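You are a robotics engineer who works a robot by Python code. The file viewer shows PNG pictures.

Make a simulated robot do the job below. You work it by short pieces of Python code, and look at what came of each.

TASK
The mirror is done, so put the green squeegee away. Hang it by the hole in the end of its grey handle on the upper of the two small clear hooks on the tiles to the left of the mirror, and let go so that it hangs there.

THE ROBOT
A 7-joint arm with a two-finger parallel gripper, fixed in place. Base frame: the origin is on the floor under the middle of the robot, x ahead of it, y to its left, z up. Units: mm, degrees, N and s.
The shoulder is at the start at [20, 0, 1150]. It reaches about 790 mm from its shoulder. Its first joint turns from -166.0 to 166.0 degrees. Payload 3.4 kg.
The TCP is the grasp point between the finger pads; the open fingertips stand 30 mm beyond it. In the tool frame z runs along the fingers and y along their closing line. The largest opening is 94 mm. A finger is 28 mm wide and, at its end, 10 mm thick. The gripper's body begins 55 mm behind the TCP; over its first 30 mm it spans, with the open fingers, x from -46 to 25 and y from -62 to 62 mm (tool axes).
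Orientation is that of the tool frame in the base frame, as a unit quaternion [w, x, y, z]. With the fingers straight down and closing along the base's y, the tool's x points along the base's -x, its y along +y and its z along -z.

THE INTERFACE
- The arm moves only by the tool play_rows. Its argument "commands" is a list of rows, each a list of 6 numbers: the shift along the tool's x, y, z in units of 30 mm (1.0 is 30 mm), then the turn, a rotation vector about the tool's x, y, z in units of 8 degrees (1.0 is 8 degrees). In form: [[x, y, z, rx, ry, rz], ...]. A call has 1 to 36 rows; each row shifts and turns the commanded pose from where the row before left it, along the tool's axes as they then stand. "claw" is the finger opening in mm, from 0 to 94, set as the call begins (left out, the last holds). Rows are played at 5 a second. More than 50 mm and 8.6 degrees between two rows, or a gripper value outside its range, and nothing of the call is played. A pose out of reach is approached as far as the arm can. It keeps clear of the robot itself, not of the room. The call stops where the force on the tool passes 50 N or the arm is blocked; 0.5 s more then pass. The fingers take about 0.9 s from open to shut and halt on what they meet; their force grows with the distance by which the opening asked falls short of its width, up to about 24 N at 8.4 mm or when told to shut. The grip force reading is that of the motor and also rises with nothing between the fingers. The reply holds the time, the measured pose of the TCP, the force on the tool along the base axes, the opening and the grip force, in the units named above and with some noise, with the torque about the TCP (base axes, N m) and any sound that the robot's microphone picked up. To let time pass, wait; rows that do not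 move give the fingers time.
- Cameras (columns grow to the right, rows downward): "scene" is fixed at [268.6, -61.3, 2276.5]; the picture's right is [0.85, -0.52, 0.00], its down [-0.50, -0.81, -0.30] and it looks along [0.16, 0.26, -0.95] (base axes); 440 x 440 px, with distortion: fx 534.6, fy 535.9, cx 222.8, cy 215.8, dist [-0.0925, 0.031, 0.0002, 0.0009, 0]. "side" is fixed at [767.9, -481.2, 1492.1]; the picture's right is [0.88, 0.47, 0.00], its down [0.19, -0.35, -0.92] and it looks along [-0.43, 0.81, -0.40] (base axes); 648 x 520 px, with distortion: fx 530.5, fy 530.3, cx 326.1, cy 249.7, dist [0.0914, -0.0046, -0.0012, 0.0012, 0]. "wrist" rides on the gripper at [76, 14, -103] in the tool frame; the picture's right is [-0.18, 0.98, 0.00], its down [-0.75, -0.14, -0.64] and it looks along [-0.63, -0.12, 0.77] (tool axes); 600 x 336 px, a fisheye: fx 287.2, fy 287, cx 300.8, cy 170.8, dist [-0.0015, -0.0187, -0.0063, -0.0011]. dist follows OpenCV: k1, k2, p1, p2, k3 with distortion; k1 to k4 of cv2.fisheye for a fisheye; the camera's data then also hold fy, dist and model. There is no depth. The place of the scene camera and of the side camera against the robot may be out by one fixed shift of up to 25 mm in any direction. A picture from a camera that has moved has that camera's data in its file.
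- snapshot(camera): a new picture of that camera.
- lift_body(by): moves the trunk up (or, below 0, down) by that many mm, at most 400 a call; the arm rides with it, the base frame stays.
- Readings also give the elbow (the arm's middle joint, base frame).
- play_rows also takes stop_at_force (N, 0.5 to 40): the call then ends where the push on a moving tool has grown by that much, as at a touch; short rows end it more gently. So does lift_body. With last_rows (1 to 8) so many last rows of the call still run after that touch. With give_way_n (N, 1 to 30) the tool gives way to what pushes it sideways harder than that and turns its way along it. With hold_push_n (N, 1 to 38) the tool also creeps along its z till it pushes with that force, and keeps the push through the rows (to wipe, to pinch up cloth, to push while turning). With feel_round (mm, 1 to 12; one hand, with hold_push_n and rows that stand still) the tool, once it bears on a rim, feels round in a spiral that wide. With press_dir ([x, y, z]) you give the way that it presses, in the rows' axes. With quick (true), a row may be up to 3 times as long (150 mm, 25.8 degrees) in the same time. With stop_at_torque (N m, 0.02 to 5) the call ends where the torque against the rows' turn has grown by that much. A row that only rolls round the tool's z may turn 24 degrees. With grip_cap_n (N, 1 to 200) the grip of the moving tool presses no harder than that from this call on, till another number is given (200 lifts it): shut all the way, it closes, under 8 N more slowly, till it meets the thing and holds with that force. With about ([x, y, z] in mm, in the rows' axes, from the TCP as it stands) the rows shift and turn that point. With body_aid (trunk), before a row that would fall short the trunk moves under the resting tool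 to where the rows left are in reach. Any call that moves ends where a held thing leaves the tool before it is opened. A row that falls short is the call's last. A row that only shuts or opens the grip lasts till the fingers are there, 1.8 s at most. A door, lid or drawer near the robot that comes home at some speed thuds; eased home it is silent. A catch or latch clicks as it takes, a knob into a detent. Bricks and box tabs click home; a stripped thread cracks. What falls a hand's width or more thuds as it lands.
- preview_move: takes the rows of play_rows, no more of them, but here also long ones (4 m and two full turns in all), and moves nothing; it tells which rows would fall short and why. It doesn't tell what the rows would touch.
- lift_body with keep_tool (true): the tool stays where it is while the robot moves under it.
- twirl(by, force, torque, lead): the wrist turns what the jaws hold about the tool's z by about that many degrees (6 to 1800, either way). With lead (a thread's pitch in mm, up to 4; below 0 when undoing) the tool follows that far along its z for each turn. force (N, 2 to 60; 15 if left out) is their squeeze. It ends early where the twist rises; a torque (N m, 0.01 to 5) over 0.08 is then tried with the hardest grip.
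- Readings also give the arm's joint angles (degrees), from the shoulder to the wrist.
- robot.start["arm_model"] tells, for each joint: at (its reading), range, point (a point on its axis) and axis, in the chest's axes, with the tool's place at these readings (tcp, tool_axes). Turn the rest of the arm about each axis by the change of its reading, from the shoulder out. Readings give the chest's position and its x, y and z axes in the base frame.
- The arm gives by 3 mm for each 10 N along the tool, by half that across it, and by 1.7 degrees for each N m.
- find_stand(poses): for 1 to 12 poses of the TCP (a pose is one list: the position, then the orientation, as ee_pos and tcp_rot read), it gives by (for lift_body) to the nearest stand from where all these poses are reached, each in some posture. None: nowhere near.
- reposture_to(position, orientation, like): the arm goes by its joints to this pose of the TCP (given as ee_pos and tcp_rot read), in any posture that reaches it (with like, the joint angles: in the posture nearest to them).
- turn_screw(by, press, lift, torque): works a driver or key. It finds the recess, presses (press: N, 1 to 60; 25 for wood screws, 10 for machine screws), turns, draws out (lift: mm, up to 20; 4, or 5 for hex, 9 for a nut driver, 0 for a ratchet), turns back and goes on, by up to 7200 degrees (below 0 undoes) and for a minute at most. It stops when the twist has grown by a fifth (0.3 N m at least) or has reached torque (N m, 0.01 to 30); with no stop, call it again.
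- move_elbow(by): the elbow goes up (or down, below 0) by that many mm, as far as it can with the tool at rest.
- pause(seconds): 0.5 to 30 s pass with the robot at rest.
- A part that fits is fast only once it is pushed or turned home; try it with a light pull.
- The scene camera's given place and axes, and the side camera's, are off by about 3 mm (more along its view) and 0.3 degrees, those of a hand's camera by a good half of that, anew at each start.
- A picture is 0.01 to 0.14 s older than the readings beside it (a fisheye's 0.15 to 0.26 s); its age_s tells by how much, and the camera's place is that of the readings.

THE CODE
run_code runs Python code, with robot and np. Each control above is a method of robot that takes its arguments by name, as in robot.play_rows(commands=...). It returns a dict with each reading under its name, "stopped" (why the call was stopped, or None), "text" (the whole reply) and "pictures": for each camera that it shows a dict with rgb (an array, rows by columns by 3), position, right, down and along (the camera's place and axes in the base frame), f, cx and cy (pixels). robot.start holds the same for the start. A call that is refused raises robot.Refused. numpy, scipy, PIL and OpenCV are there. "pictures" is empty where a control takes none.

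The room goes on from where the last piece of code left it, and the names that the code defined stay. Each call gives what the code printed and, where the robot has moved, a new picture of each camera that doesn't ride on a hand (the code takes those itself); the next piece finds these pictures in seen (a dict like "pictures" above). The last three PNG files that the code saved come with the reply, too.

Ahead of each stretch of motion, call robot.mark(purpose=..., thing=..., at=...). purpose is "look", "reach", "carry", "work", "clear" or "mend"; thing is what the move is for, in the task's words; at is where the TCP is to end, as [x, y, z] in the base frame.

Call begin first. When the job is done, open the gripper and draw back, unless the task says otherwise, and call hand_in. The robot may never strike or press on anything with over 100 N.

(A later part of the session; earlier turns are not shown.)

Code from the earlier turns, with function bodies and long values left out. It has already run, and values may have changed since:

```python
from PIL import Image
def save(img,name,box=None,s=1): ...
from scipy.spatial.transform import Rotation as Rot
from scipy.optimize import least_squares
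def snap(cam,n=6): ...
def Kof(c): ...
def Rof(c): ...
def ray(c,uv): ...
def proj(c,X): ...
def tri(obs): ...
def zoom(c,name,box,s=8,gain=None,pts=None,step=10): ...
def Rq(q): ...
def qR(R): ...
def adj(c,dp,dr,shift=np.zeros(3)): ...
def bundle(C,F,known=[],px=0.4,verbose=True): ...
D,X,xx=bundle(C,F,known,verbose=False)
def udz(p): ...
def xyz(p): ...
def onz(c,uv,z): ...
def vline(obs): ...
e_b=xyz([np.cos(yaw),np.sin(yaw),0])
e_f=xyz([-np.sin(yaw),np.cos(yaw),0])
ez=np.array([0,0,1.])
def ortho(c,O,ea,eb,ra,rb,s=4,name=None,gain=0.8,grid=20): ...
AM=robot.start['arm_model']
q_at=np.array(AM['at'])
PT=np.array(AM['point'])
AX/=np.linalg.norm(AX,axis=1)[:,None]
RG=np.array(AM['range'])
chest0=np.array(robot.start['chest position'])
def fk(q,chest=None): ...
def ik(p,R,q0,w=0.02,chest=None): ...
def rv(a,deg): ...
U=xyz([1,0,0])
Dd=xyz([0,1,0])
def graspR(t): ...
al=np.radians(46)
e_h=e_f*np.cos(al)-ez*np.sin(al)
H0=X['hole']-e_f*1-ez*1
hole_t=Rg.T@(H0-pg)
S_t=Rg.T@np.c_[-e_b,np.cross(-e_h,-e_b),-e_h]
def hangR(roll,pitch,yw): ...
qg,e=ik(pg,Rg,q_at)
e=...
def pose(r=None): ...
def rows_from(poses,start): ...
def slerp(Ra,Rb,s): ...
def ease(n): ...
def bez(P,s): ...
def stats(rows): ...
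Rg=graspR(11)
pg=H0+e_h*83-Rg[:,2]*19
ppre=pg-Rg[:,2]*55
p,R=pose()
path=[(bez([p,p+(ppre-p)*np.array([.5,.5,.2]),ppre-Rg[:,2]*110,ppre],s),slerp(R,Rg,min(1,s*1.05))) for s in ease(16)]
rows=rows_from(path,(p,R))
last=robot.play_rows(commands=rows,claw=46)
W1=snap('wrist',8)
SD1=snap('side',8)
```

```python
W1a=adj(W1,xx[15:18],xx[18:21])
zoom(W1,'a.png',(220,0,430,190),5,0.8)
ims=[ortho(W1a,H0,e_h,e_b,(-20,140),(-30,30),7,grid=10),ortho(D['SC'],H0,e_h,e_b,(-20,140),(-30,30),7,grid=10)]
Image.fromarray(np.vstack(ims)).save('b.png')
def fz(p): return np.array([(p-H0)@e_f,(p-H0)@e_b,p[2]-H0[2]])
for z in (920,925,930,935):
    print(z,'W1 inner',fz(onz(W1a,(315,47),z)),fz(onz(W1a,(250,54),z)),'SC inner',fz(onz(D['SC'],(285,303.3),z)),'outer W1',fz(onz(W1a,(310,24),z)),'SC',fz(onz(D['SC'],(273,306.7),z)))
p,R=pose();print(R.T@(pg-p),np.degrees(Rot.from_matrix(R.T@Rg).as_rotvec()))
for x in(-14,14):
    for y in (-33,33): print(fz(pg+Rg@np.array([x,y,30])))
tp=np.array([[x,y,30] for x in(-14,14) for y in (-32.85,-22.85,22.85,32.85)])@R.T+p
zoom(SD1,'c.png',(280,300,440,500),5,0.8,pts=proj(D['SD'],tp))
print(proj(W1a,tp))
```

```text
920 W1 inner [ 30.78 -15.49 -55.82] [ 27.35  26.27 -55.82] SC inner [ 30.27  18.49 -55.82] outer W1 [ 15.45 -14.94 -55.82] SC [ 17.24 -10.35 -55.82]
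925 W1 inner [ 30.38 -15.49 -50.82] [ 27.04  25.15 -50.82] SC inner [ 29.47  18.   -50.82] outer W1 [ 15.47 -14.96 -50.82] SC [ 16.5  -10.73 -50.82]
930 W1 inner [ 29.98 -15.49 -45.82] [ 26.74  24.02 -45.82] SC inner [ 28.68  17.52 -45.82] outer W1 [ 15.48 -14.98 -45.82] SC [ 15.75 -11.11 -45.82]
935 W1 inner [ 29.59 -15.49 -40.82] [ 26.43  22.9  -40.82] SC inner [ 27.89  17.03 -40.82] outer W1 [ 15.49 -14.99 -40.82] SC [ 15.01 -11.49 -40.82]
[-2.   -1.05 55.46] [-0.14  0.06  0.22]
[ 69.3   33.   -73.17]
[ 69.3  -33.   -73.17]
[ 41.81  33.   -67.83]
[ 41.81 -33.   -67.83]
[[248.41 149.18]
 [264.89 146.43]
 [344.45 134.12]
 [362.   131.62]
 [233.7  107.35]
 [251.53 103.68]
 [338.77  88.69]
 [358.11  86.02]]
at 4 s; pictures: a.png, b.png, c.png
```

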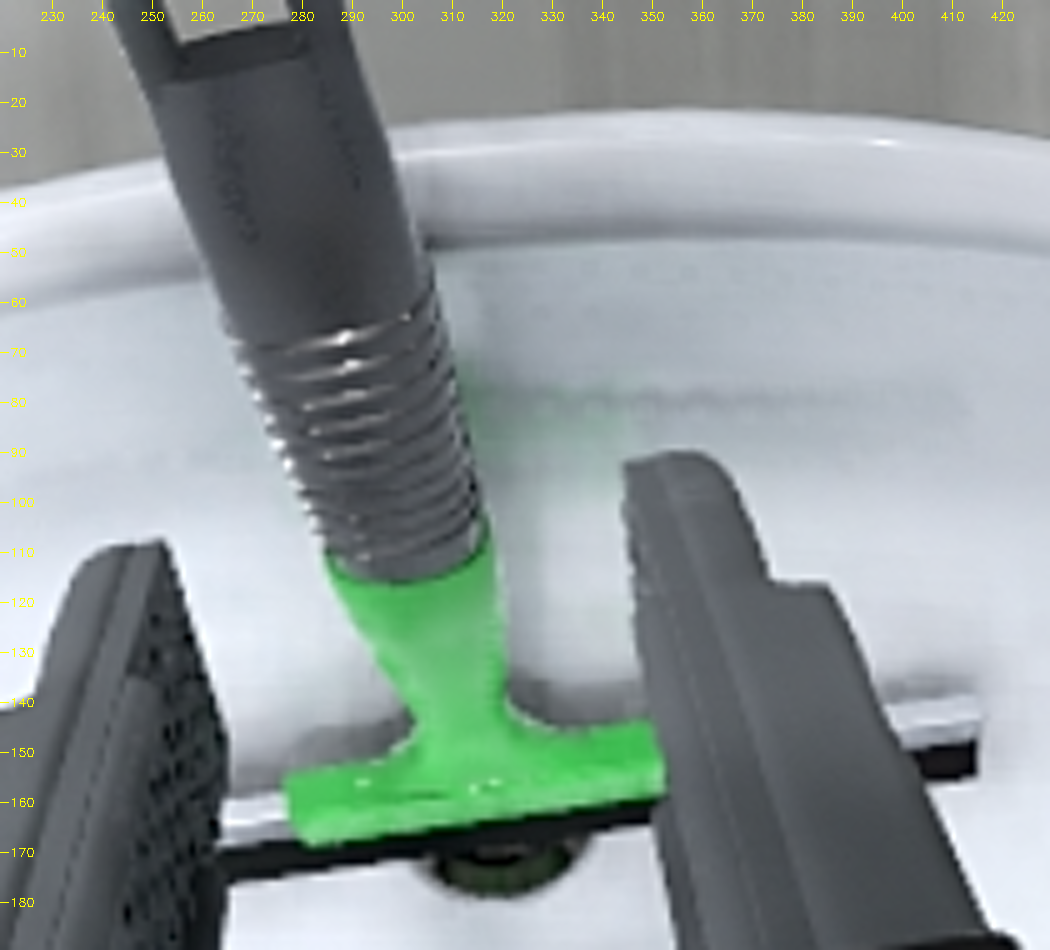

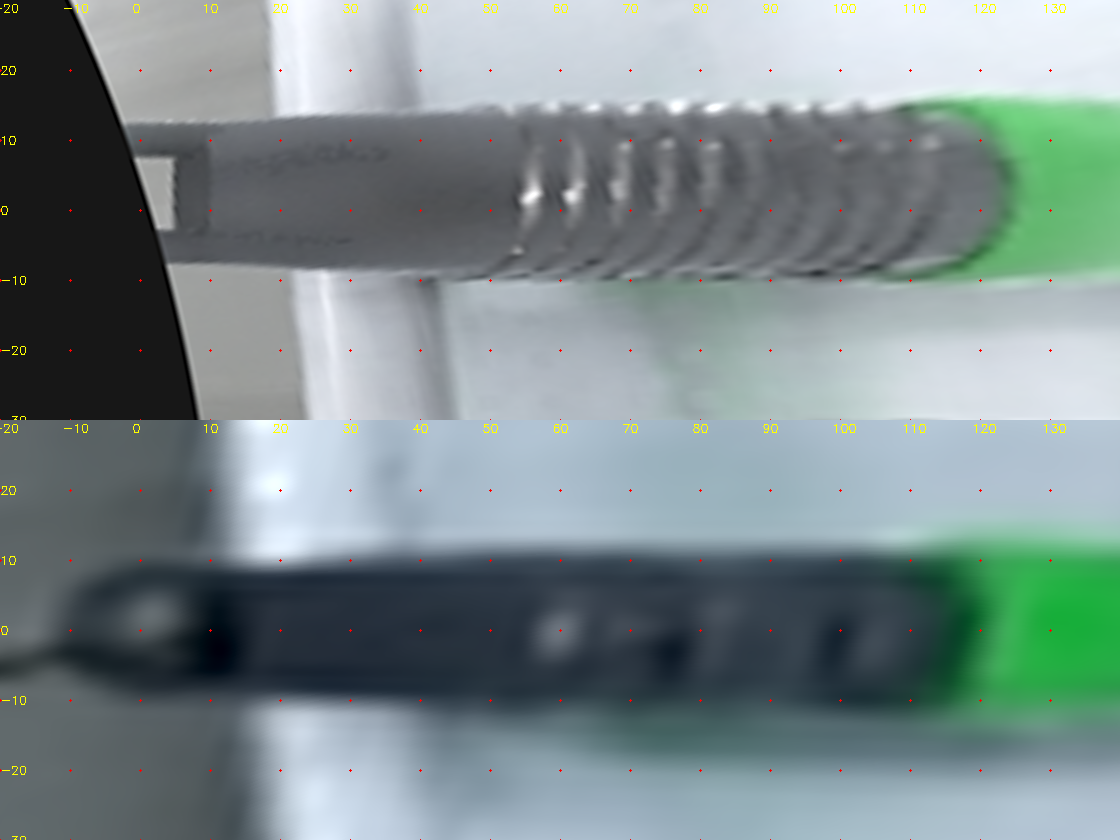

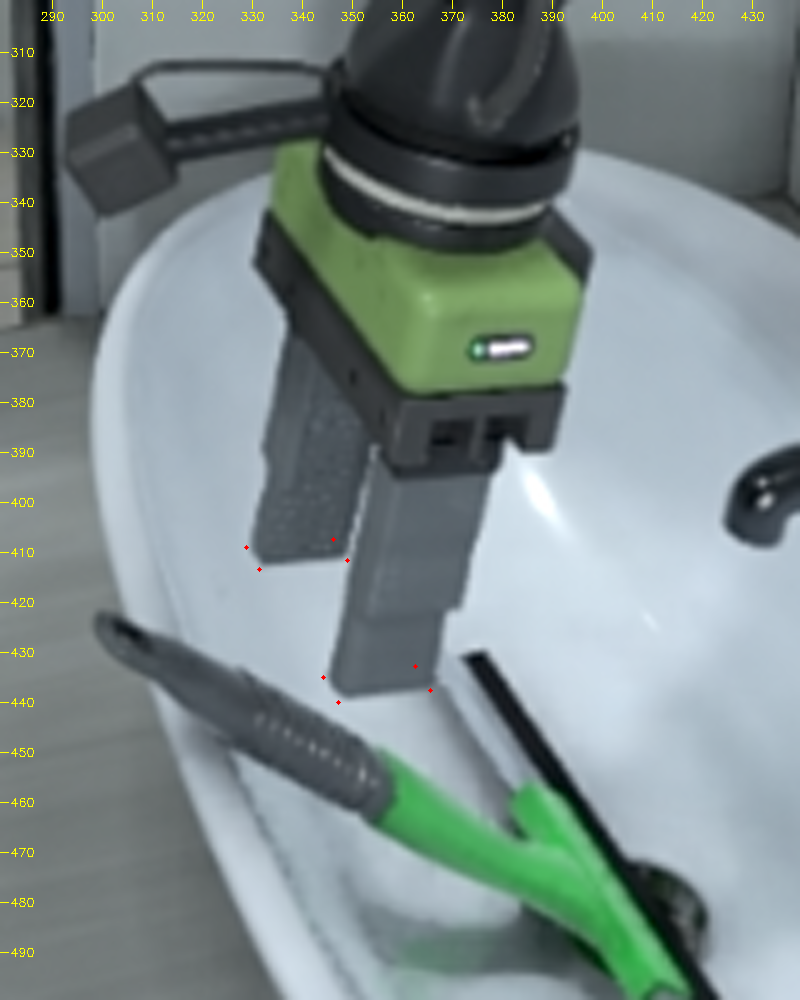

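```python
pg=H0+e_h*84-Rg[:,2]*18+e_b*3.8
p,R=pose()
rows=rows_from([(p+(pg-p)*s,slerp(R,Rg,s)) for s in ease(6)],(p,R));stats(rows)
robot.mark(purpose='reach',thing='green squeegee',at=[float(v) for v in pg])
last=robot.play_rows(commands=rows,stop_at_force=6)
print(last['text'],pg)
robot.snapshot(camera='wrist');W2=snap('wrist',6);r2=last
zoom(W2,'a.png',(0,0,600,336),2,0.8,step=50)
SD2=snap('side',6);zoom(SD2,'c.png',(280,340,440,520),5,0.8)
```

```text
6 rows; max 13.799252657458943 0.06548834378923139
t: 7.2
ee_pos: [516.9, 45.3, 933.3]
tcp_rot: [-0.087, -0.42, 0.902, -0.04]
wrist_force: [0.2, 0.2, 0.0]
wrist_torque: [-0.02, -0.03, 0.0]
finger_gap: 45.7
grip_force: 0.0
joint angles: [-15.7, 65.7, -26.5, 61.3, -32.4, 59.1, -19.9]
elbow: [318.0, 68.0, 1254.2]
joints allow a turn about the tool's z of: [280.0, -200.0]
trunk travel left (down, up): [-269.0, 116.0]
chest position: [2.3, 0.7, 1148.5]
chest axes: [[1.0, 0.0, -0.0021], [0.0, 1.0, -0.001], [0.0021, 0.001, 1.0]] [516.99  43.74 933.07]
at 7 s; pictures: scene, side, a.png, c.png
```

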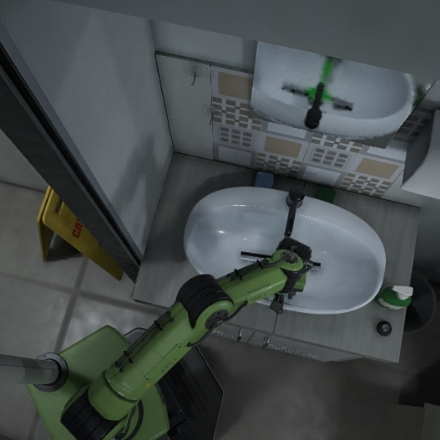

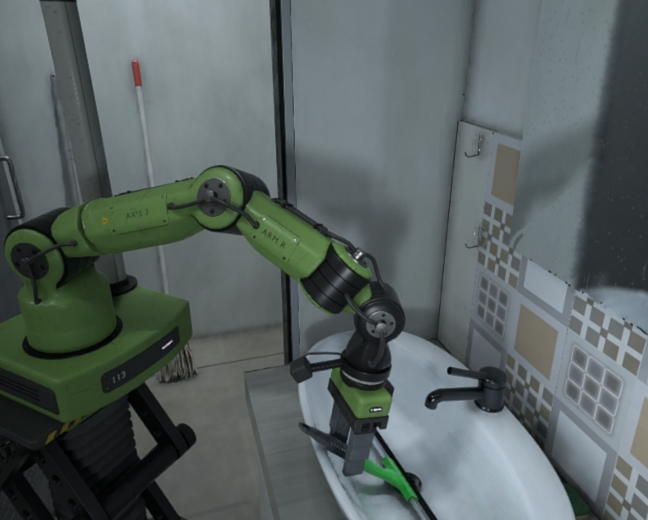

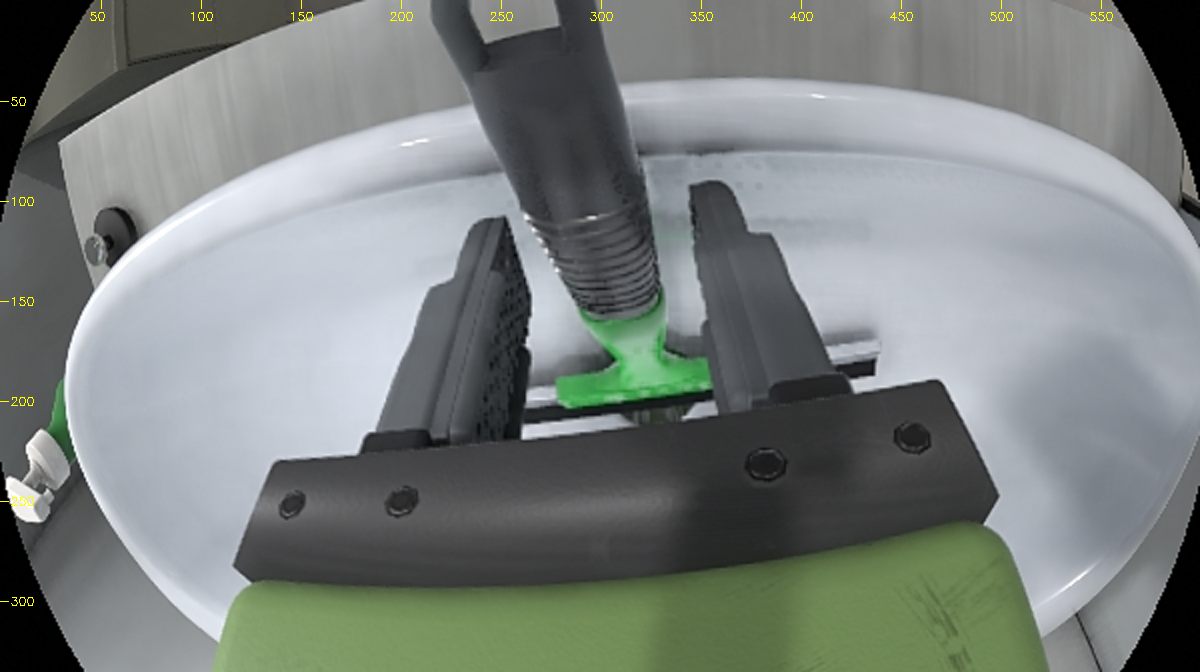

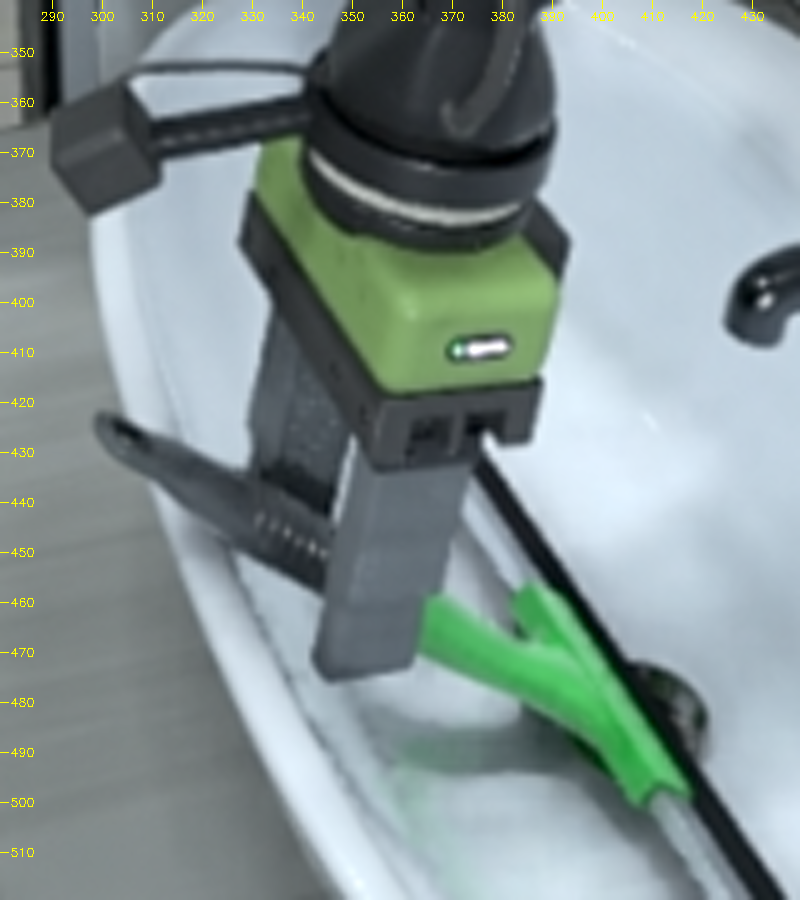

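```python
last=robot.play_rows(commands=[[0]*6],claw=0)
print(last['text'])
robot.snapshot(camera='wrist');W3=snap('wrist',6);r3=last
zoom(W3,'a.png',(0,0,600,336),2,0.8,step=50)
SD3=snap('side',6);zoom(SD3,'c.png',(280,340,440,520),5,0.8)
```

```text
t: 8.2
ee_pos: [518.0, 46.1, 933.4]
tcp_rot: [-0.089, -0.416, 0.904, -0.041]
wrist_force: [0.1, -0.4, -0.7]
mean force: [0.31, 0.33, 0.3]
wrist_torque: [-0.04, 0.07, -0.02]
finger_gap: 21.9
grip_force: 23.9
joint angles: [-15.6, 65.9, -26.2, 61.0, -32.2, 59.6, -19.5]
elbow: [322.8, 68.5, 1252.1]
joints allow a turn about the tool's z of: [280.0, -200.0]
trunk travel left (down, up): [-269.0, 116.0]
chest position: [2.4, 0.7, 1148.4]
chest axes: [[1.0, 0.0, -0.0022], [0.0, 1.0, -0.001], [0.0022, 0.001, 1.0]]
at 8 s; pictures: scene, side, a.png, c.png
```

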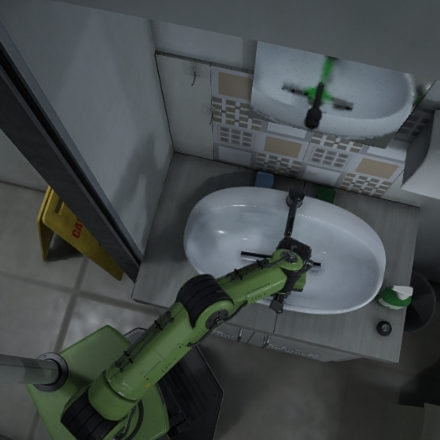

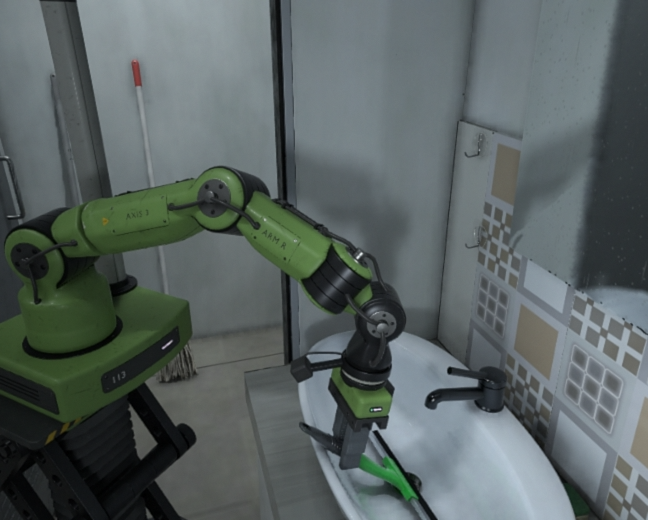

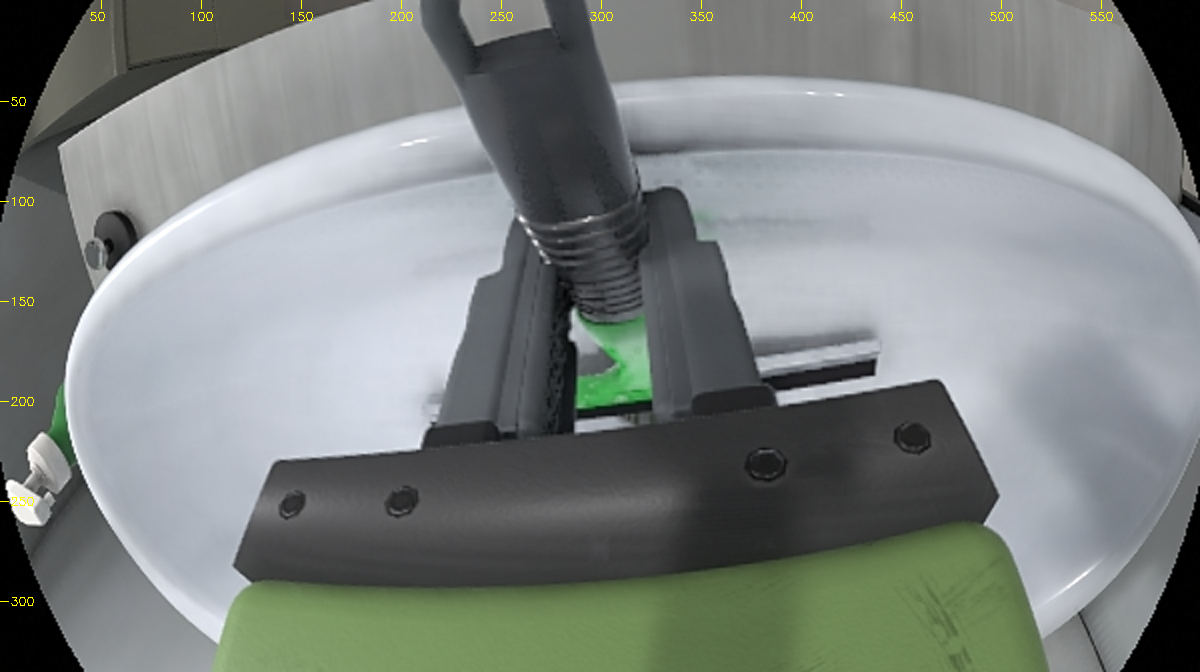

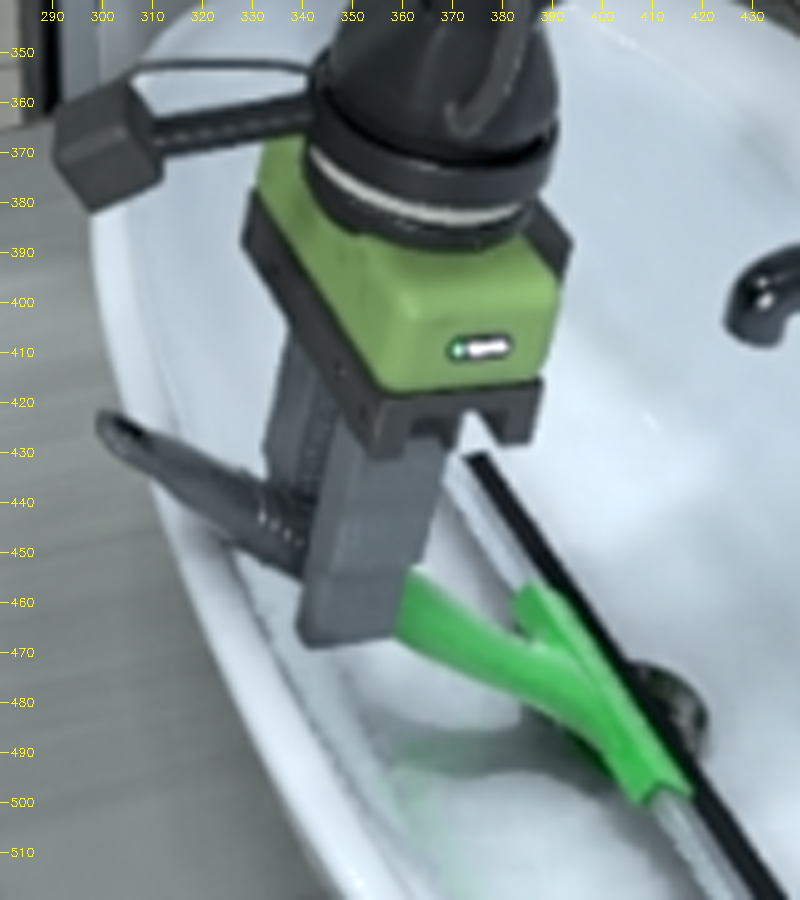

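```python
p,R=pose()
hole_t=R.T@(H0-p);hole_t[1]=-0.5
S_t=R.T@np.c_[-e_b,np.cross(-e_h,-e_b),-e_h];print(hole_t,S_t)
ph=np.arctan2(S_t[0,2],-S_t[2,2]);print('phi',np.degrees(ph))
S_t=np.array([[0,np.cos(ph),np.sin(ph)],[1,0,0],[0,np.sin(ph),-np.cos(ph)]])
bl_t=np.array([R.T@(X[k]-p) for k in('bladeL','bladeR')]);print('blade in squeegee frame',(bl_t-hole_t)@S_t)
for dz in (0,60,100):
 for yw,pit in ((8,12),(6,3)):
  Rh=hangR(7.5,pit,yw);ph_=xyz([34.3,731,1249])-Rh@hole_t
  for j3 in (0,40):
    q,e=ik(ph_,Rh,np.array([-45,60,j3,40,0,60,155]),chest=chest0+[0,0,dz]);J=fk(q,chest0+[0,0,dz])[2];print(dz,yw,pit,q,round(e,1),udz(J[3]),udz(J[5]))
print('pole',vline([(D['SC'],(45,371)),(D['SC'],(5,369)),(D['SD'],(113,280)),(D['SD'],(63,5))]))
```

```text
[ 71.29  -0.5  -29.08] [[ 0.    0.57  0.82]
 [ 1.   -0.   -0.  ]
 [ 0.    0.82 -0.57]]
phi 55.247235257842576
blade in squeegee frame [[ 114.93  -15.52 -229.58]
 [-106.93  -18.21 -227.07]]
0 8 12 [-39.58  57.4    6.03  32.93   1.36  46.37 161.97] 0.0 [  39.    302.73 1294.25] [  53.39  559.44 1327.99]
0 8 12 [-39.05  58.22  14.36  31.13  12.74  46.55 151.5 ] 0.0 [  36.94  304.58 1290.84] [  53.39  559.44 1327.99]
0 6 3 [-39.31  52.79   5.82  48.82   0.68  26.09 164.88] 0.0 [  39.25  290.1  1317.01] [  48.46  548.72 1300.04]
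0 6 3 [-35.22  53.97  21.87  47.71  14.16  25.33 151.95] 0.0 [  50.02  291.27 1313.13] [  48.46  548.71 1300.03]
60 8 12 [-39.03  57.14   5.45  46.81  -0.01  32.8  162.69] 0.0 [  42.07  301.82 1355.5 ] [  53.39  559.45 1328.  ]
60 8 12 [-35.97  58.11  19.37  45.68  13.7   32.27 150.26] 0.0 [  49.55  302.73 1352.11] [  53.39  559.45 1327.99]
60 6 3 [-39.16  55.46   5.29  56.69  -0.1   15.59 165.02] 0.0 [  41.04  297.48 1363.93] [  48.46  548.72 1300.04]
60 6 3 [-33.48  56.82  23.    56.    12.61  14.77 152.46] 0.0 [  59.32  297.73 1359.25] [  48.46  548.71 1300.03]
100 8 12 [-38.95  59.16   5.08  51.46  -0.51  26.14 162.75] 0.0 [  43.22  306.71 1385.23] [  53.39  559.45 1328.  ]
100 8 12 [-34.9   60.23  20.42  50.6   12.99  25.5  150.32] 0.0 [  55.22  307.03 1381.48] [  53.39  559.45 1328.  ]
100 6 3 [-39.13  58.46   5.09  59.45  -0.4    9.84 164.85] 0.0 [  42.11  305.13 1388.81] [  48.46  548.72 1300.04]
100 6 3 [-32.96  59.9   23.05  58.92  11.56   9.05 152.41] 0.0 [  63.44  304.79 1383.66] [  48.46  548.72 1300.03]
pole [-111.42   77.01    0.  ]
at 8 s; pictures: none, as the robot has not moved
```

```python
p,R=pose()
cam_p=R.T@(W3['position']-p);cam_R=R.T@Rof(W3)
def wcam(p,R):
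    c=dict(W3);c['position']=p+R@cam_p;c['right'],c['down'],c['along']=(R@cam_R).T;return c
def hp(u,d,z,roll,pit,yw):
    R=hangR(roll,pit,yw);return xyz([u,d,z])-R@hole_t,R
hookpts=xyz([[34.3,722,1258.5],[34.3,731,1249.3],[34.3,750,1251]])
for a in [(70,690,1290,7.5,8,8),(65,695,1290,7.5,8,8),(60,700,1285,7.5,8,8),(70,680,1300,7.5,6,8),(34.3,712,1266,7.5,10,8),(34.3,720,1260,7.5,10,8)]:
    pp,RR=hp(*a);q,e=ik(pp,RR,np.array([-40,57,10,35,5,45,158]));print(a,proj(wcam(pp,RR),hookpts).round().tolist(),q,round(e,1))
pv,Rv=hp(66,690,1292,7.5,7,8)
# carry: swing of tool z plus a spin about tool z
def swing(a,b,s):
    ax=np.cross(a,b);ang=np.degrees(np.arctan2(np.linalg.norm(ax),a@b));return rv(ax,ang*s)
Rs=swing(R[:,2],Rv[:,2],1)@R;spin=np.degrees(Rot.from_matrix(Rs.T@Rv).as_rotvec()[2])%360;print('spin',spin)
def trap(t,a,b,f=0.2):
    t=np.clip((t-a)/(b-a),0,1);v=1/(1-f)
    return np.where(t<f,v*t*t/(2*f),np.where(t>1-f,1-v*(1-t)**2/(2*f),v*(t-f/2)))
n=36;T=np.arange(1,n+1)/n
ctrl=[p,p+xyz([0,-30,200]),xyz([290,400,1260]),xyz([130,580,1262]),pv]
path=[(bez(ctrl,trap(t,0,1,.15)),swing(R[:,2],Rv[:,2],trap(t,.2,1,.25))@R@rv([0,0,1],1e-9+spin*trap(t,.14,.97,.15))) for t in T]
rows=rows_from(path,(p,R));stats(rows)
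q=np.array(last['joint angles'])
for pp,RR in path:
    q,e=ik(pp,RR,q*np.array([1,1,.9,1,.9,1,1]));print(udz(pp).round(),udz(bl_t@RR.T+pp).round().tolist(),udz(pp+RR@cam_p).round(),q.round(),round(e,1))
print(robot.preview_move(commands=rows)['text'])
```

```text
(70, 690, 1290, 7.5, 8, 8) [[186.0, -0.0], [197.0, -2.0], [205.0, -31.0]] [-31.09  43.66  12.41  55.27   0.7   34.68 158.46] 0.0
(65, 695, 1290, 7.5, 8, 8) [[195.0, 7.0], [205.0, 5.0], [212.0, -26.0]] [-32.1   44.79  12.3   53.     1.47  35.69 158.44] 0.0
(60, 700, 1285, 7.5, 8, 8) [[200.0, 8.0], [211.0, 5.0], [218.0, -27.0]] [-33.02  45.98  12.13  51.71   2.07  35.68 158.46] 0.0
(70, 680, 1300, 7.5, 6, 8) [[199.0, 2.0], [208.0, 1.0], [214.0, -25.0]] [-30.03  40.63  12.71  60.38  -0.5   30.75 159.21] 0.0
(34.3, 712, 1266, 7.5, 10, 8) [[256.0, -10.0], [263.0, -11.0], [268.0, -49.0]] [-37.32  49.41  10.99  47.41   5.12  37.95 158.78] 0.0
(34.3, 720, 1260, 7.5, 10, 8) [[250.0, -2.0], [258.0, -5.0], [264.0, -48.0]] [-37.86  52.    10.67  43.36   5.23  39.36 158.53] 0.0
spin 172.36868936987418
36 rows; max 23.112120214374084 7.330083182052354
[334. 399. 936.] [[211.0, 496.0, 824.0], [433.0, 513.0, 828.0]] [ 324.  343. 1051.] [-15.  66. -24.  61. -30.  61. -21.] 0.0
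[334. 397. 943.] [[211.0, 495.0, 831.0], [433.0, 512.0, 835.0]] [ 324.  342. 1059.] [-15.  64. -23.  62. -28.  61. -23.] 0.0
[333. 396. 955.] [[211.0, 493.0, 843.0], [432.0, 510.0, 847.0]] [ 324.  341. 1070.] [-15.  63. -22.  63. -26.  62. -24.] 0.0
[333. 394. 971.] [[211.0, 491.0, 859.0], [432.0, 509.0, 863.0]] [ 324.  339. 1087.] [-15.  60. -21.  64. -24.  64. -26.] 0.0
[332. 392. 991.] [[210.0, 489.0, 879.0], [431.0, 507.0, 883.0]] [ 323.  337. 1107.] [-15.  58. -20.  64. -22.  66. -27.] 0.0
[ 330.  391. 1014.] [[209.0, 489.0, 902.0], [431.0, 504.0, 906.0]] [ 320.  336. 1130.] [-15.  55. -19.  64. -21.  69. -28.] 0.0
[ 328.  390. 1037.] [[212.0, 493.0, 924.0], [433.0, 500.0, 929.0]] [ 315.  335. 1152.] [-14.  53. -18.  64. -18.  71. -27.] 0.0
[ 325.  391. 1058.] [[217.0, 501.0, 944.0], [438.0, 494.0, 952.0]] [ 307.  337. 1173.] [-14.  51. -16.  63. -15.  74. -25.] 0.0
[ 321.  392. 1078.] [[225.0, 513.0, 963.0], [445.0, 485.0, 975.0]] [ 296.  339. 1192.] [-14.  49. -14.  63. -12.  77. -22.] 0.0
[ 316.  395. 1097.] [[237.0, 528.0, 983.0], [452.0, 475.0, 998.0]] [ 283.  343. 1210.] [-14.  47. -11.  62.  -8.  79. -18.] 0.0
[ 310.  399. 1115.] [[249.0, 542.0, 1002.0], [456.0, 465.0, 1020.0]] [ 269.  348. 1225.] [-14.  45.  -9.  61.  -4.  81. -14.] 0.0
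[ 304.  403. 1131.] [[262.0, 556.0, 1023.0], [458.0, 455.0, 1041.0]] [ 256.  355. 1240.] [-14.  43.  -7.  60.  -0.  82.  -9.] 0.0
[ 297.  409. 1147.] [[274.0, 570.0, 1044.0], [457.0, 445.0, 1060.0]] [ 242.  363. 1253.] [-13.  42.  -4.  60.   4.  82.  -4.] 0.0
[ 289.  416. 1161.] [[286.0, 583.0, 1065.0], [453.0, 437.0, 1076.0]] [ 228.  372. 1265.] [-13.  40.  -1.  59.   7.  82.   1.] 0.0
[ 280.  424. 1174.] [[298.0, 594.0, 1086.0], [446.0, 429.0, 1090.0]] [ 214.  383. 1276.] [-13.  39.   2.  59.  10.  82.   7.] 0.0
[ 271.  433. 1186.] [[308.0, 604.0, 1106.0], [436.0, 423.0, 1100.0]] [ 201.  395. 1286.] [-12.  37.   6.  59.  13.  81.  13.] 0.0
[ 261.  443. 1196.] [[317.0, 612.0, 1125.0], [423.0, 418.0, 1108.0]] [ 188.  408. 1296.] [-12.  37.   9.  58.  16.  80.  20.] 0.0
[ 251.  454. 1206.] [[325.0, 619.0, 1141.0], [407.0, 414.0, 1113.0]] [ 175.  423. 1305.] [-12.  36.  12.  58.  18.  78.  26.] 0.0
[ 239.  465. 1214.] [[332.0, 623.0, 1155.0], [388.0, 413.0, 1116.0]] [ 163.  439. 1314.] [-12.  35.  16.  58.  21.  77.  33.] 0.0
[ 228.  478. 1221.] [[336.0, 627.0, 1167.0], [367.0, 413.0, 1116.0]] [ 152.  455. 1322.] [-12.  35.  19.  57.  23.  75.  40.] 0.0
[ 216.  491. 1227.] [[339.0, 630.0, 1176.0], [344.0, 416.0, 1114.0]] [ 141.  472. 1330.] [-12.  35.  22.  57.  24.  72.  48.] 0.0
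[ 204.  505. 1232.] [[339.0, 631.0, 1182.0], [318.0, 422.0, 1111.0]] [ 131.  489. 1337.] [-13.  35.  25.  56.  26.  70.  55.] 0.0
[ 191.  519. 1236.] [[338.0, 632.0, 1185.0], [290.0, 431.0, 1106.0]] [ 121.  506. 1343.] [-13.  35.  27.  56.  27.  67.  63.] 0.0
[ 179.  534. 1239.] [[334.0, 633.0, 1185.0], [261.0, 442.0, 1100.0]] [ 113.  523. 1349.] [-14.  36.  30.  56.  28.  64.  71.] 0.0
[ 166.  549. 1240.] [[328.0, 634.0, 1182.0], [231.0, 456.0, 1093.0]] [ 106.  540. 1353.] [-15.  36.  32.  56.  28.  60.  79.] 0.0
[ 154.  564. 1241.] [[320.0, 635.0, 1176.0], [200.0, 472.0, 1086.0]] [  99.  556. 1357.] [-15.  37.  34.  56.  28.  57.  87.] 0.0
[ 142.  579. 1241.] [[310.0, 637.0, 1168.0], [168.0, 491.0, 1079.0]] [  94.  570. 1360.] [-17.  38.  35.  56.  28.  53.  95.] 0.0
[ 130.  594. 1240.] [[298.0, 639.0, 1158.0], [137.0, 512.0, 1073.0]] [  90.  584. 1361.] [-18.  39.  36.  56.  27.  49. 104.] 0.0
[ 119.  609. 1238.] [[284.0, 642.0, 1145.0], [106.0, 535.0, 1067.0]] [  87.  597. 1361.] [-19.  40.  37.  56.  27.  45. 112.] 0.0
[ 108.  624. 1235.] [[268.0, 646.0, 1130.0], [75.0, 558.0, 1064.0]] [  85.  609. 1360.] [-20.  41.  38.  56.  26.  41. 120.] 0.0
[  98.  637. 1231.] [[251.0, 651.0, 1115.0], [47.0, 581.0, 1061.0]] [  84.  620. 1358.] [-22.  43.  37.  55.  26.  38. 127.] 0.0
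[  91.  648. 1228.] [[236.0, 655.0, 1102.0], [25.0, 601.0, 1060.0]] [  83.  628. 1354.] [-23.  44.  37.  55.  25.  36. 133.] 0.0
[  86.  656. 1225.] [[225.0, 660.0, 1092.0], [10.0, 616.0, 1059.0]] [  83.  634. 1351.] [-24.  45.  36.  54.  23.  34. 138.] 0.0
[  82.  662. 1222.] [[218.0, 664.0, 1086.0], [1.0, 626.0, 1059.0]] [  83.  637. 1348.] [-25.  45.  34.  55.  21.  33. 141.] 0.0
[  80.  665. 1221.] [[215.0, 668.0, 1083.0], [-2.0, 631.0, 1058.0]] [  82.  639. 1346.] [-26.  45.  33.  55.  20.  32. 144.] 0.0
[  80.  666. 1220.] [[214.0, 669.0, 1083.0], [-3.0, 633.0, 1057.0]] [  81.  640. 1346.] [-26.  45.  31.  55.  18.  32. 145.] 0.0
every row is in reach
at 8 s; pictures: scene, side
```

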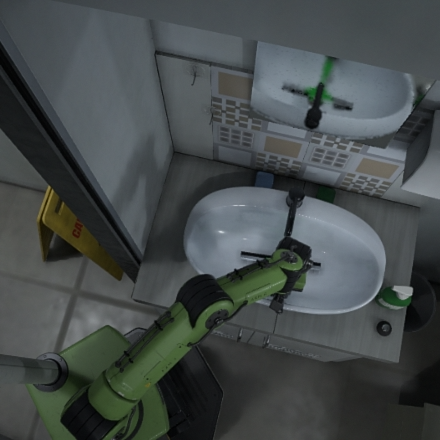

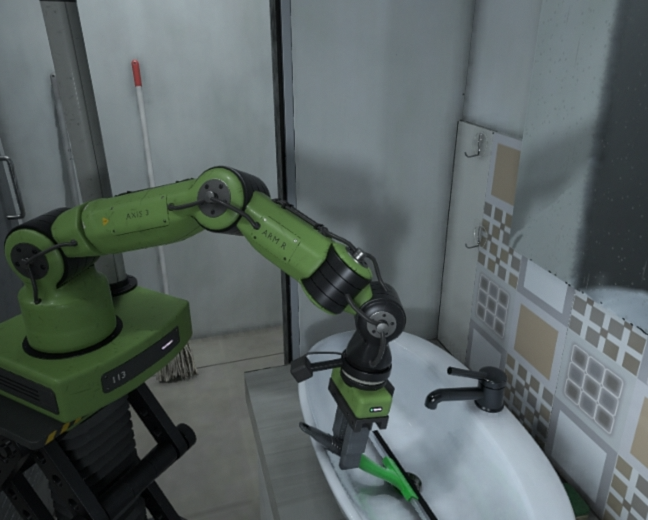

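```python
p,R=pose()
tap=np.vstack([np.linspace(xyz([320,535,945]),xyz([320,535,965]),4),np.linspace(xyz([320,535,965]),xyz([319,632,955]),12),np.linspace(xyz([319,561,1008]),xyz([319,655,985]),12)])
def tapclear(pp,RR):
    b=np.linspace(*(bl_t@RR.T+pp),30);return np.linalg.norm(b[:,None]-tap[None],axis=2).min()-12
pv,Rv=hp(63,697,1298,7.5,7,8);print(proj(wcam(pv,Rv),hookpts))
Rs=swing(R[:,2],Rv[:,2],1)@R;spin=np.degrees(Rot.from_matrix(Rs.T@Rv).as_rotvec()[2])%360
ptop=p+xyz([0,-45,190])
path1=[(bez([p,p+xyz([0,-8,40]),p+xyz([2,-42,90]),ptop],s),R) for s in ease(9)]
n=30;T=np.arange(1,n+1)/n
ctrl=[ptop,ptop+xyz([0,0,100]),xyz([250,410,1265]),xyz([120,590,1260]),pv]
path2=[(bez(ctrl,trap(t,0,1,.18)),swing(R[:,2],Rv[:,2],trap(t,.1,1,.25))@R@rv([0,0,1],1e-9+spin*trap(t,.0,.97,.18))) for t in T]
rows1=rows_from(path1,(p,R));stats(rows1);rows2=rows_from(path2,path1[-1]);stats(rows2)
q=np.array(last['joint angles'])
for pp,RR in path1+path2:
    q,e=ik(pp,RR,q*np.array([1,1,.9,1,.9,1,1]));print(udz(pp).round(),udz(bl_t@RR.T+pp).round().tolist(),round(tapclear(pp,RR)),q.round(),round(e,1))
print(robot.preview_move(commands=rows_from(path1[2::3]+path2+[hp(34.3,715,1262,7.5,10,8),hp(34.3,731,1249,7.5,8,8),hp(34.3,731,1246,7.5,2,6)],(p,R)))['text'])
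```

```text
[[203.86  23.24]
 [213.18  19.85]
 [219.54 -10.53]]
9 rows; max 34.514936474913476 0.0
30 rows; max 23.97071681694999 7.804240049732891
[334. 398. 938.] [[211.0, 495.0, 826.0], [433.0, 513.0, 829.0]] 110 [-15.  65. -25.  61. -30.  61. -21.] 0.0
[334. 395. 949.] [[211.0, 492.0, 837.0], [433.0, 509.0, 841.0]] 99 [-15.  63. -24.  63. -28.  61. -23.] 0.0
[334. 388. 967.] [[212.0, 486.0, 855.0], [433.0, 503.0, 859.0]] 85 [-15.  60. -23.  65. -26.  62. -25.] 0.0
[334. 379. 992.] [[212.0, 477.0, 880.0], [433.0, 494.0, 883.0]] 69 [-15.  57. -23.  68. -25.  63. -27.] 0.0
[ 335.  370. 1021.] [[212.0, 467.0, 910.0], [433.0, 484.0, 913.0]] 56 [-15.  52. -23.  70. -24.  66. -29.] 0.0
[ 335.  361. 1055.] [[212.0, 459.0, 943.0], [433.0, 476.0, 947.0]] 56 [-14.  48. -22.  70. -22.  70. -31.] 0.0
[ 334.  356. 1088.] [[212.0, 454.0, 976.0], [433.0, 471.0, 980.0]] 62 [-13.  45. -21.  69. -21.  74. -32.] 0.0
[ 334.  354. 1113.] [[212.0, 452.0, 1001.0], [433.0, 469.0, 1005.0]] 72 [-12.  43. -19.  66. -19.  79. -33.] 0.0
[ 334.  354. 1123.] [[211.0, 451.0, 1011.0], [433.0, 468.0, 1015.0]] 77 [-12.  42. -18.  65. -18.  80. -34.] 0.0
[ 334.  354. 1125.] [[213.0, 453.0, 1013.0], [434.0, 467.0, 1017.0]] 78 [-12.  42. -17.  65. -16.  81. -35.] 0.0
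[ 334.  354. 1129.] [[217.0, 457.0, 1016.0], [439.0, 464.0, 1022.0]] 80 [-12.  42. -16.  65. -14.  82. -34.] 0.0
[ 333.  354. 1137.] [[224.0, 464.0, 1022.0], [446.0, 458.0, 1031.0]] 84 [-11.  41. -15.  64. -11.  83. -33.] 0.0
[ 332.  355. 1146.] [[234.0, 474.0, 1031.0], [455.0, 449.0, 1043.0]] 87 [-11.  41. -14.  63.  -8.  85. -30.] 0.0
[ 329.  357. 1158.] [[247.0, 487.0, 1043.0], [463.0, 439.0, 1058.0]] 84 [-11.  40. -13.  61.  -4.  86. -27.] 0.0
[ 325.  360. 1171.] [[262.0, 502.0, 1057.0], [470.0, 427.0, 1075.0]] 79 [-11.  39. -11.  60.  -0.  88. -22.] 0.0
[ 319.  365. 1183.] [[276.0, 516.0, 1072.0], [473.0, 416.0, 1092.0]] 76 [-11.  38.  -9.  59.   4.  89. -18.] 0.0
[ 312.  372. 1194.] [[290.0, 531.0, 1088.0], [473.0, 406.0, 1106.0]] 78 [-11.  37.  -7.  58.   8.  89. -12.] 0.0
[ 304.  379. 1204.] [[303.0, 544.0, 1105.0], [468.0, 397.0, 1119.0]] 88 [-11.  36.  -4.  58.  12.  89.  -7.] 0.0
[ 294.  388. 1213.] [[314.0, 557.0, 1122.0], [460.0, 389.0, 1128.0]] 102 [-11.  35.   0.  58.  15.  88.  -1.] 0.0
[ 284.  399. 1220.] [[325.0, 568.0, 1139.0], [448.0, 384.0, 1135.0]] 119 [-10.  34.   4.  58.  19.  86.   6.] 0.0
[ 272.  411. 1227.] [[333.0, 577.0, 1154.0], [433.0, 379.0, 1139.0]] 134 [-10.  33.   9.  58.  23.  84.  13.] 0.0
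[ 260.  424. 1233.] [[340.0, 585.0, 1167.0], [414.0, 378.0, 1140.0]] 146 [-10.  32.  13.  58.  26.  82.  20.] 0.0
[ 246.  438. 1238.] [[345.0, 592.0, 1178.0], [392.0, 378.0, 1139.0]] 154 [-9. 32. 18. 58. 29. 79. 27.] 0.0
[ 233.  454. 1242.] [[348.0, 597.0, 1186.0], [367.0, 382.0, 1135.0]] 157 [-9. 32. 22. 58. 31. 76. 36.] 0.0
[ 219.  470. 1245.] [[349.0, 602.0, 1192.0], [339.0, 389.0, 1130.0]] 155 [-9. 32. 27. 58. 33. 73. 44.] 0.0
[ 204.  488. 1247.] [[347.0, 606.0, 1194.0], [310.0, 399.0, 1123.0]] 150 [-10.  33.  30.  58.  34.  70.  53.] 0.0
[ 190.  506. 1249.] [[342.0, 609.0, 1194.0], [278.0, 412.0, 1115.0]] 143 [-10.  34.  34.  57.  35.  66.  62.] 0.0
[ 175.  525. 1249.] [[336.0, 613.0, 1191.0], [245.0, 429.0, 1106.0]] 137 [-12.  35.  36.  57.  36.  62.  71.] 0.0
[ 161.  544. 1249.] [[326.0, 617.0, 1185.0], [211.0, 449.0, 1098.0]] 133 [-13.  36.  38.  56.  36.  59.  80.] 0.0
[ 147.  563. 1248.] [[315.0, 622.0, 1176.0], [176.0, 471.0, 1089.0]] 133 [-15.  37.  39.  56.  35.  55.  89.] 0.0
[ 133.  583. 1247.] [[301.0, 627.0, 1165.0], [142.0, 496.0, 1082.0]] 137 [-17.  39.  40.  55.  35.  51.  98.] 0.0
[ 120.  602. 1244.] [[285.0, 633.0, 1151.0], [108.0, 524.0, 1076.0]] 141 [-18.  40.  41.  54.  34.  47. 106.] 0.0
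[ 108.  620. 1241.] [[268.0, 640.0, 1136.0], [75.0, 552.0, 1071.0]] 140 [-20.  42.  41.  53.  33.  43. 115.] 0.0
[  97.  637. 1237.] [[250.0, 649.0, 1121.0], [46.0, 580.0, 1068.0]] 136 [-23.  44.  40.  51.  32.  40. 122.] 0.0
[  89.  651. 1234.] [[235.0, 658.0, 1108.0], [24.0, 602.0, 1066.0]] 135 [-24.  46.  39.  49.  30.  38. 128.] 0.0
[  83.  661. 1231.] [[223.0, 665.0, 1099.0], [8.0, 620.0, 1065.0]] 136 [-26.  47.  38.  49.  28.  36. 133.] 0.0
[  79.  668. 1228.] [[216.0, 670.0, 1092.0], [-1.0, 631.0, 1064.0]] 138 [-27.  47.  37.  48.  26.  35. 137.] 0.0
[  77.  672. 1227.] [[212.0, 674.0, 1089.0], [-5.0, 638.0, 1064.0]] 139 [-27.  48.  35.  49.  24.  35. 139.] 0.0
[  77.  673. 1226.] [[211.0, 676.0, 1089.0], [-6.0, 640.0, 1063.0]] 139 [-28.  47.  33.  49.  22.  35. 141.] 0.0
every row is in reach
at 8 s; pictures: scene, side
```

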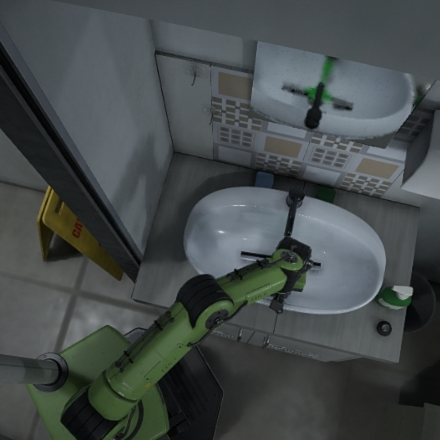

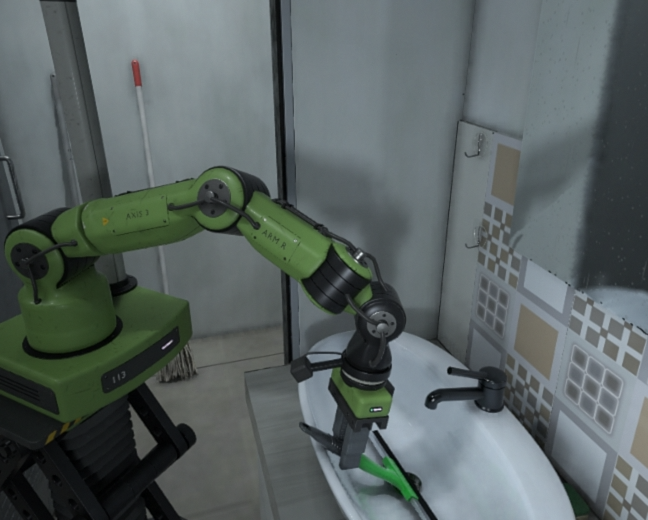

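```python
robot.mark(purpose='carry',thing='green squeegee',at=[float(v) for v in ptop])
last=robot.play_rows(commands=rows1)
print(last['text'])
robot.snapshot(camera='wrist');W4=snap('wrist',6);r4=last
SD4=snap('side',8);SC4=snap('scene',8)
p,R=pose()
zoom(W4,'a.png',(0,0,600,336),2,0.8,step=50)
zoom(SD4,'c.png',(240,220,440,440),5,0.8,pts=proj(D['SD'],np.vstack([bl_t,hole_t])@R.T+p))
```

```text
t: 10.4
ee_pos: [485.4, 8.8, 1125.1]
tcp_rot: [-0.089, -0.416, 0.904, -0.041]
wrist_force: [0.1, -0.1, -1.3]
wrist_torque: [-0.05, 0.02, -0.01]
finger_gap: 21.9
grip_force: 24.3
joint angles: [-10.3, 43.1, -22.1, 63.0, -36.2, 80.4, -21.1]
elbow: [260.4, 32.0, 1363.3]
joints allow a turn about the tool's z of: [300.0, -200.0]
trunk travel left (down, up): [-269.0, 116.0]
chest position: [2.1, 0.4, 1148.4]
chest axes: [[1.0, 0.0, -0.002], [0.0, 1.0, -0.0008], [0.002, 0.0008, 1.0]]
at 10 s; pictures: scene, side, a.png, c.png
```

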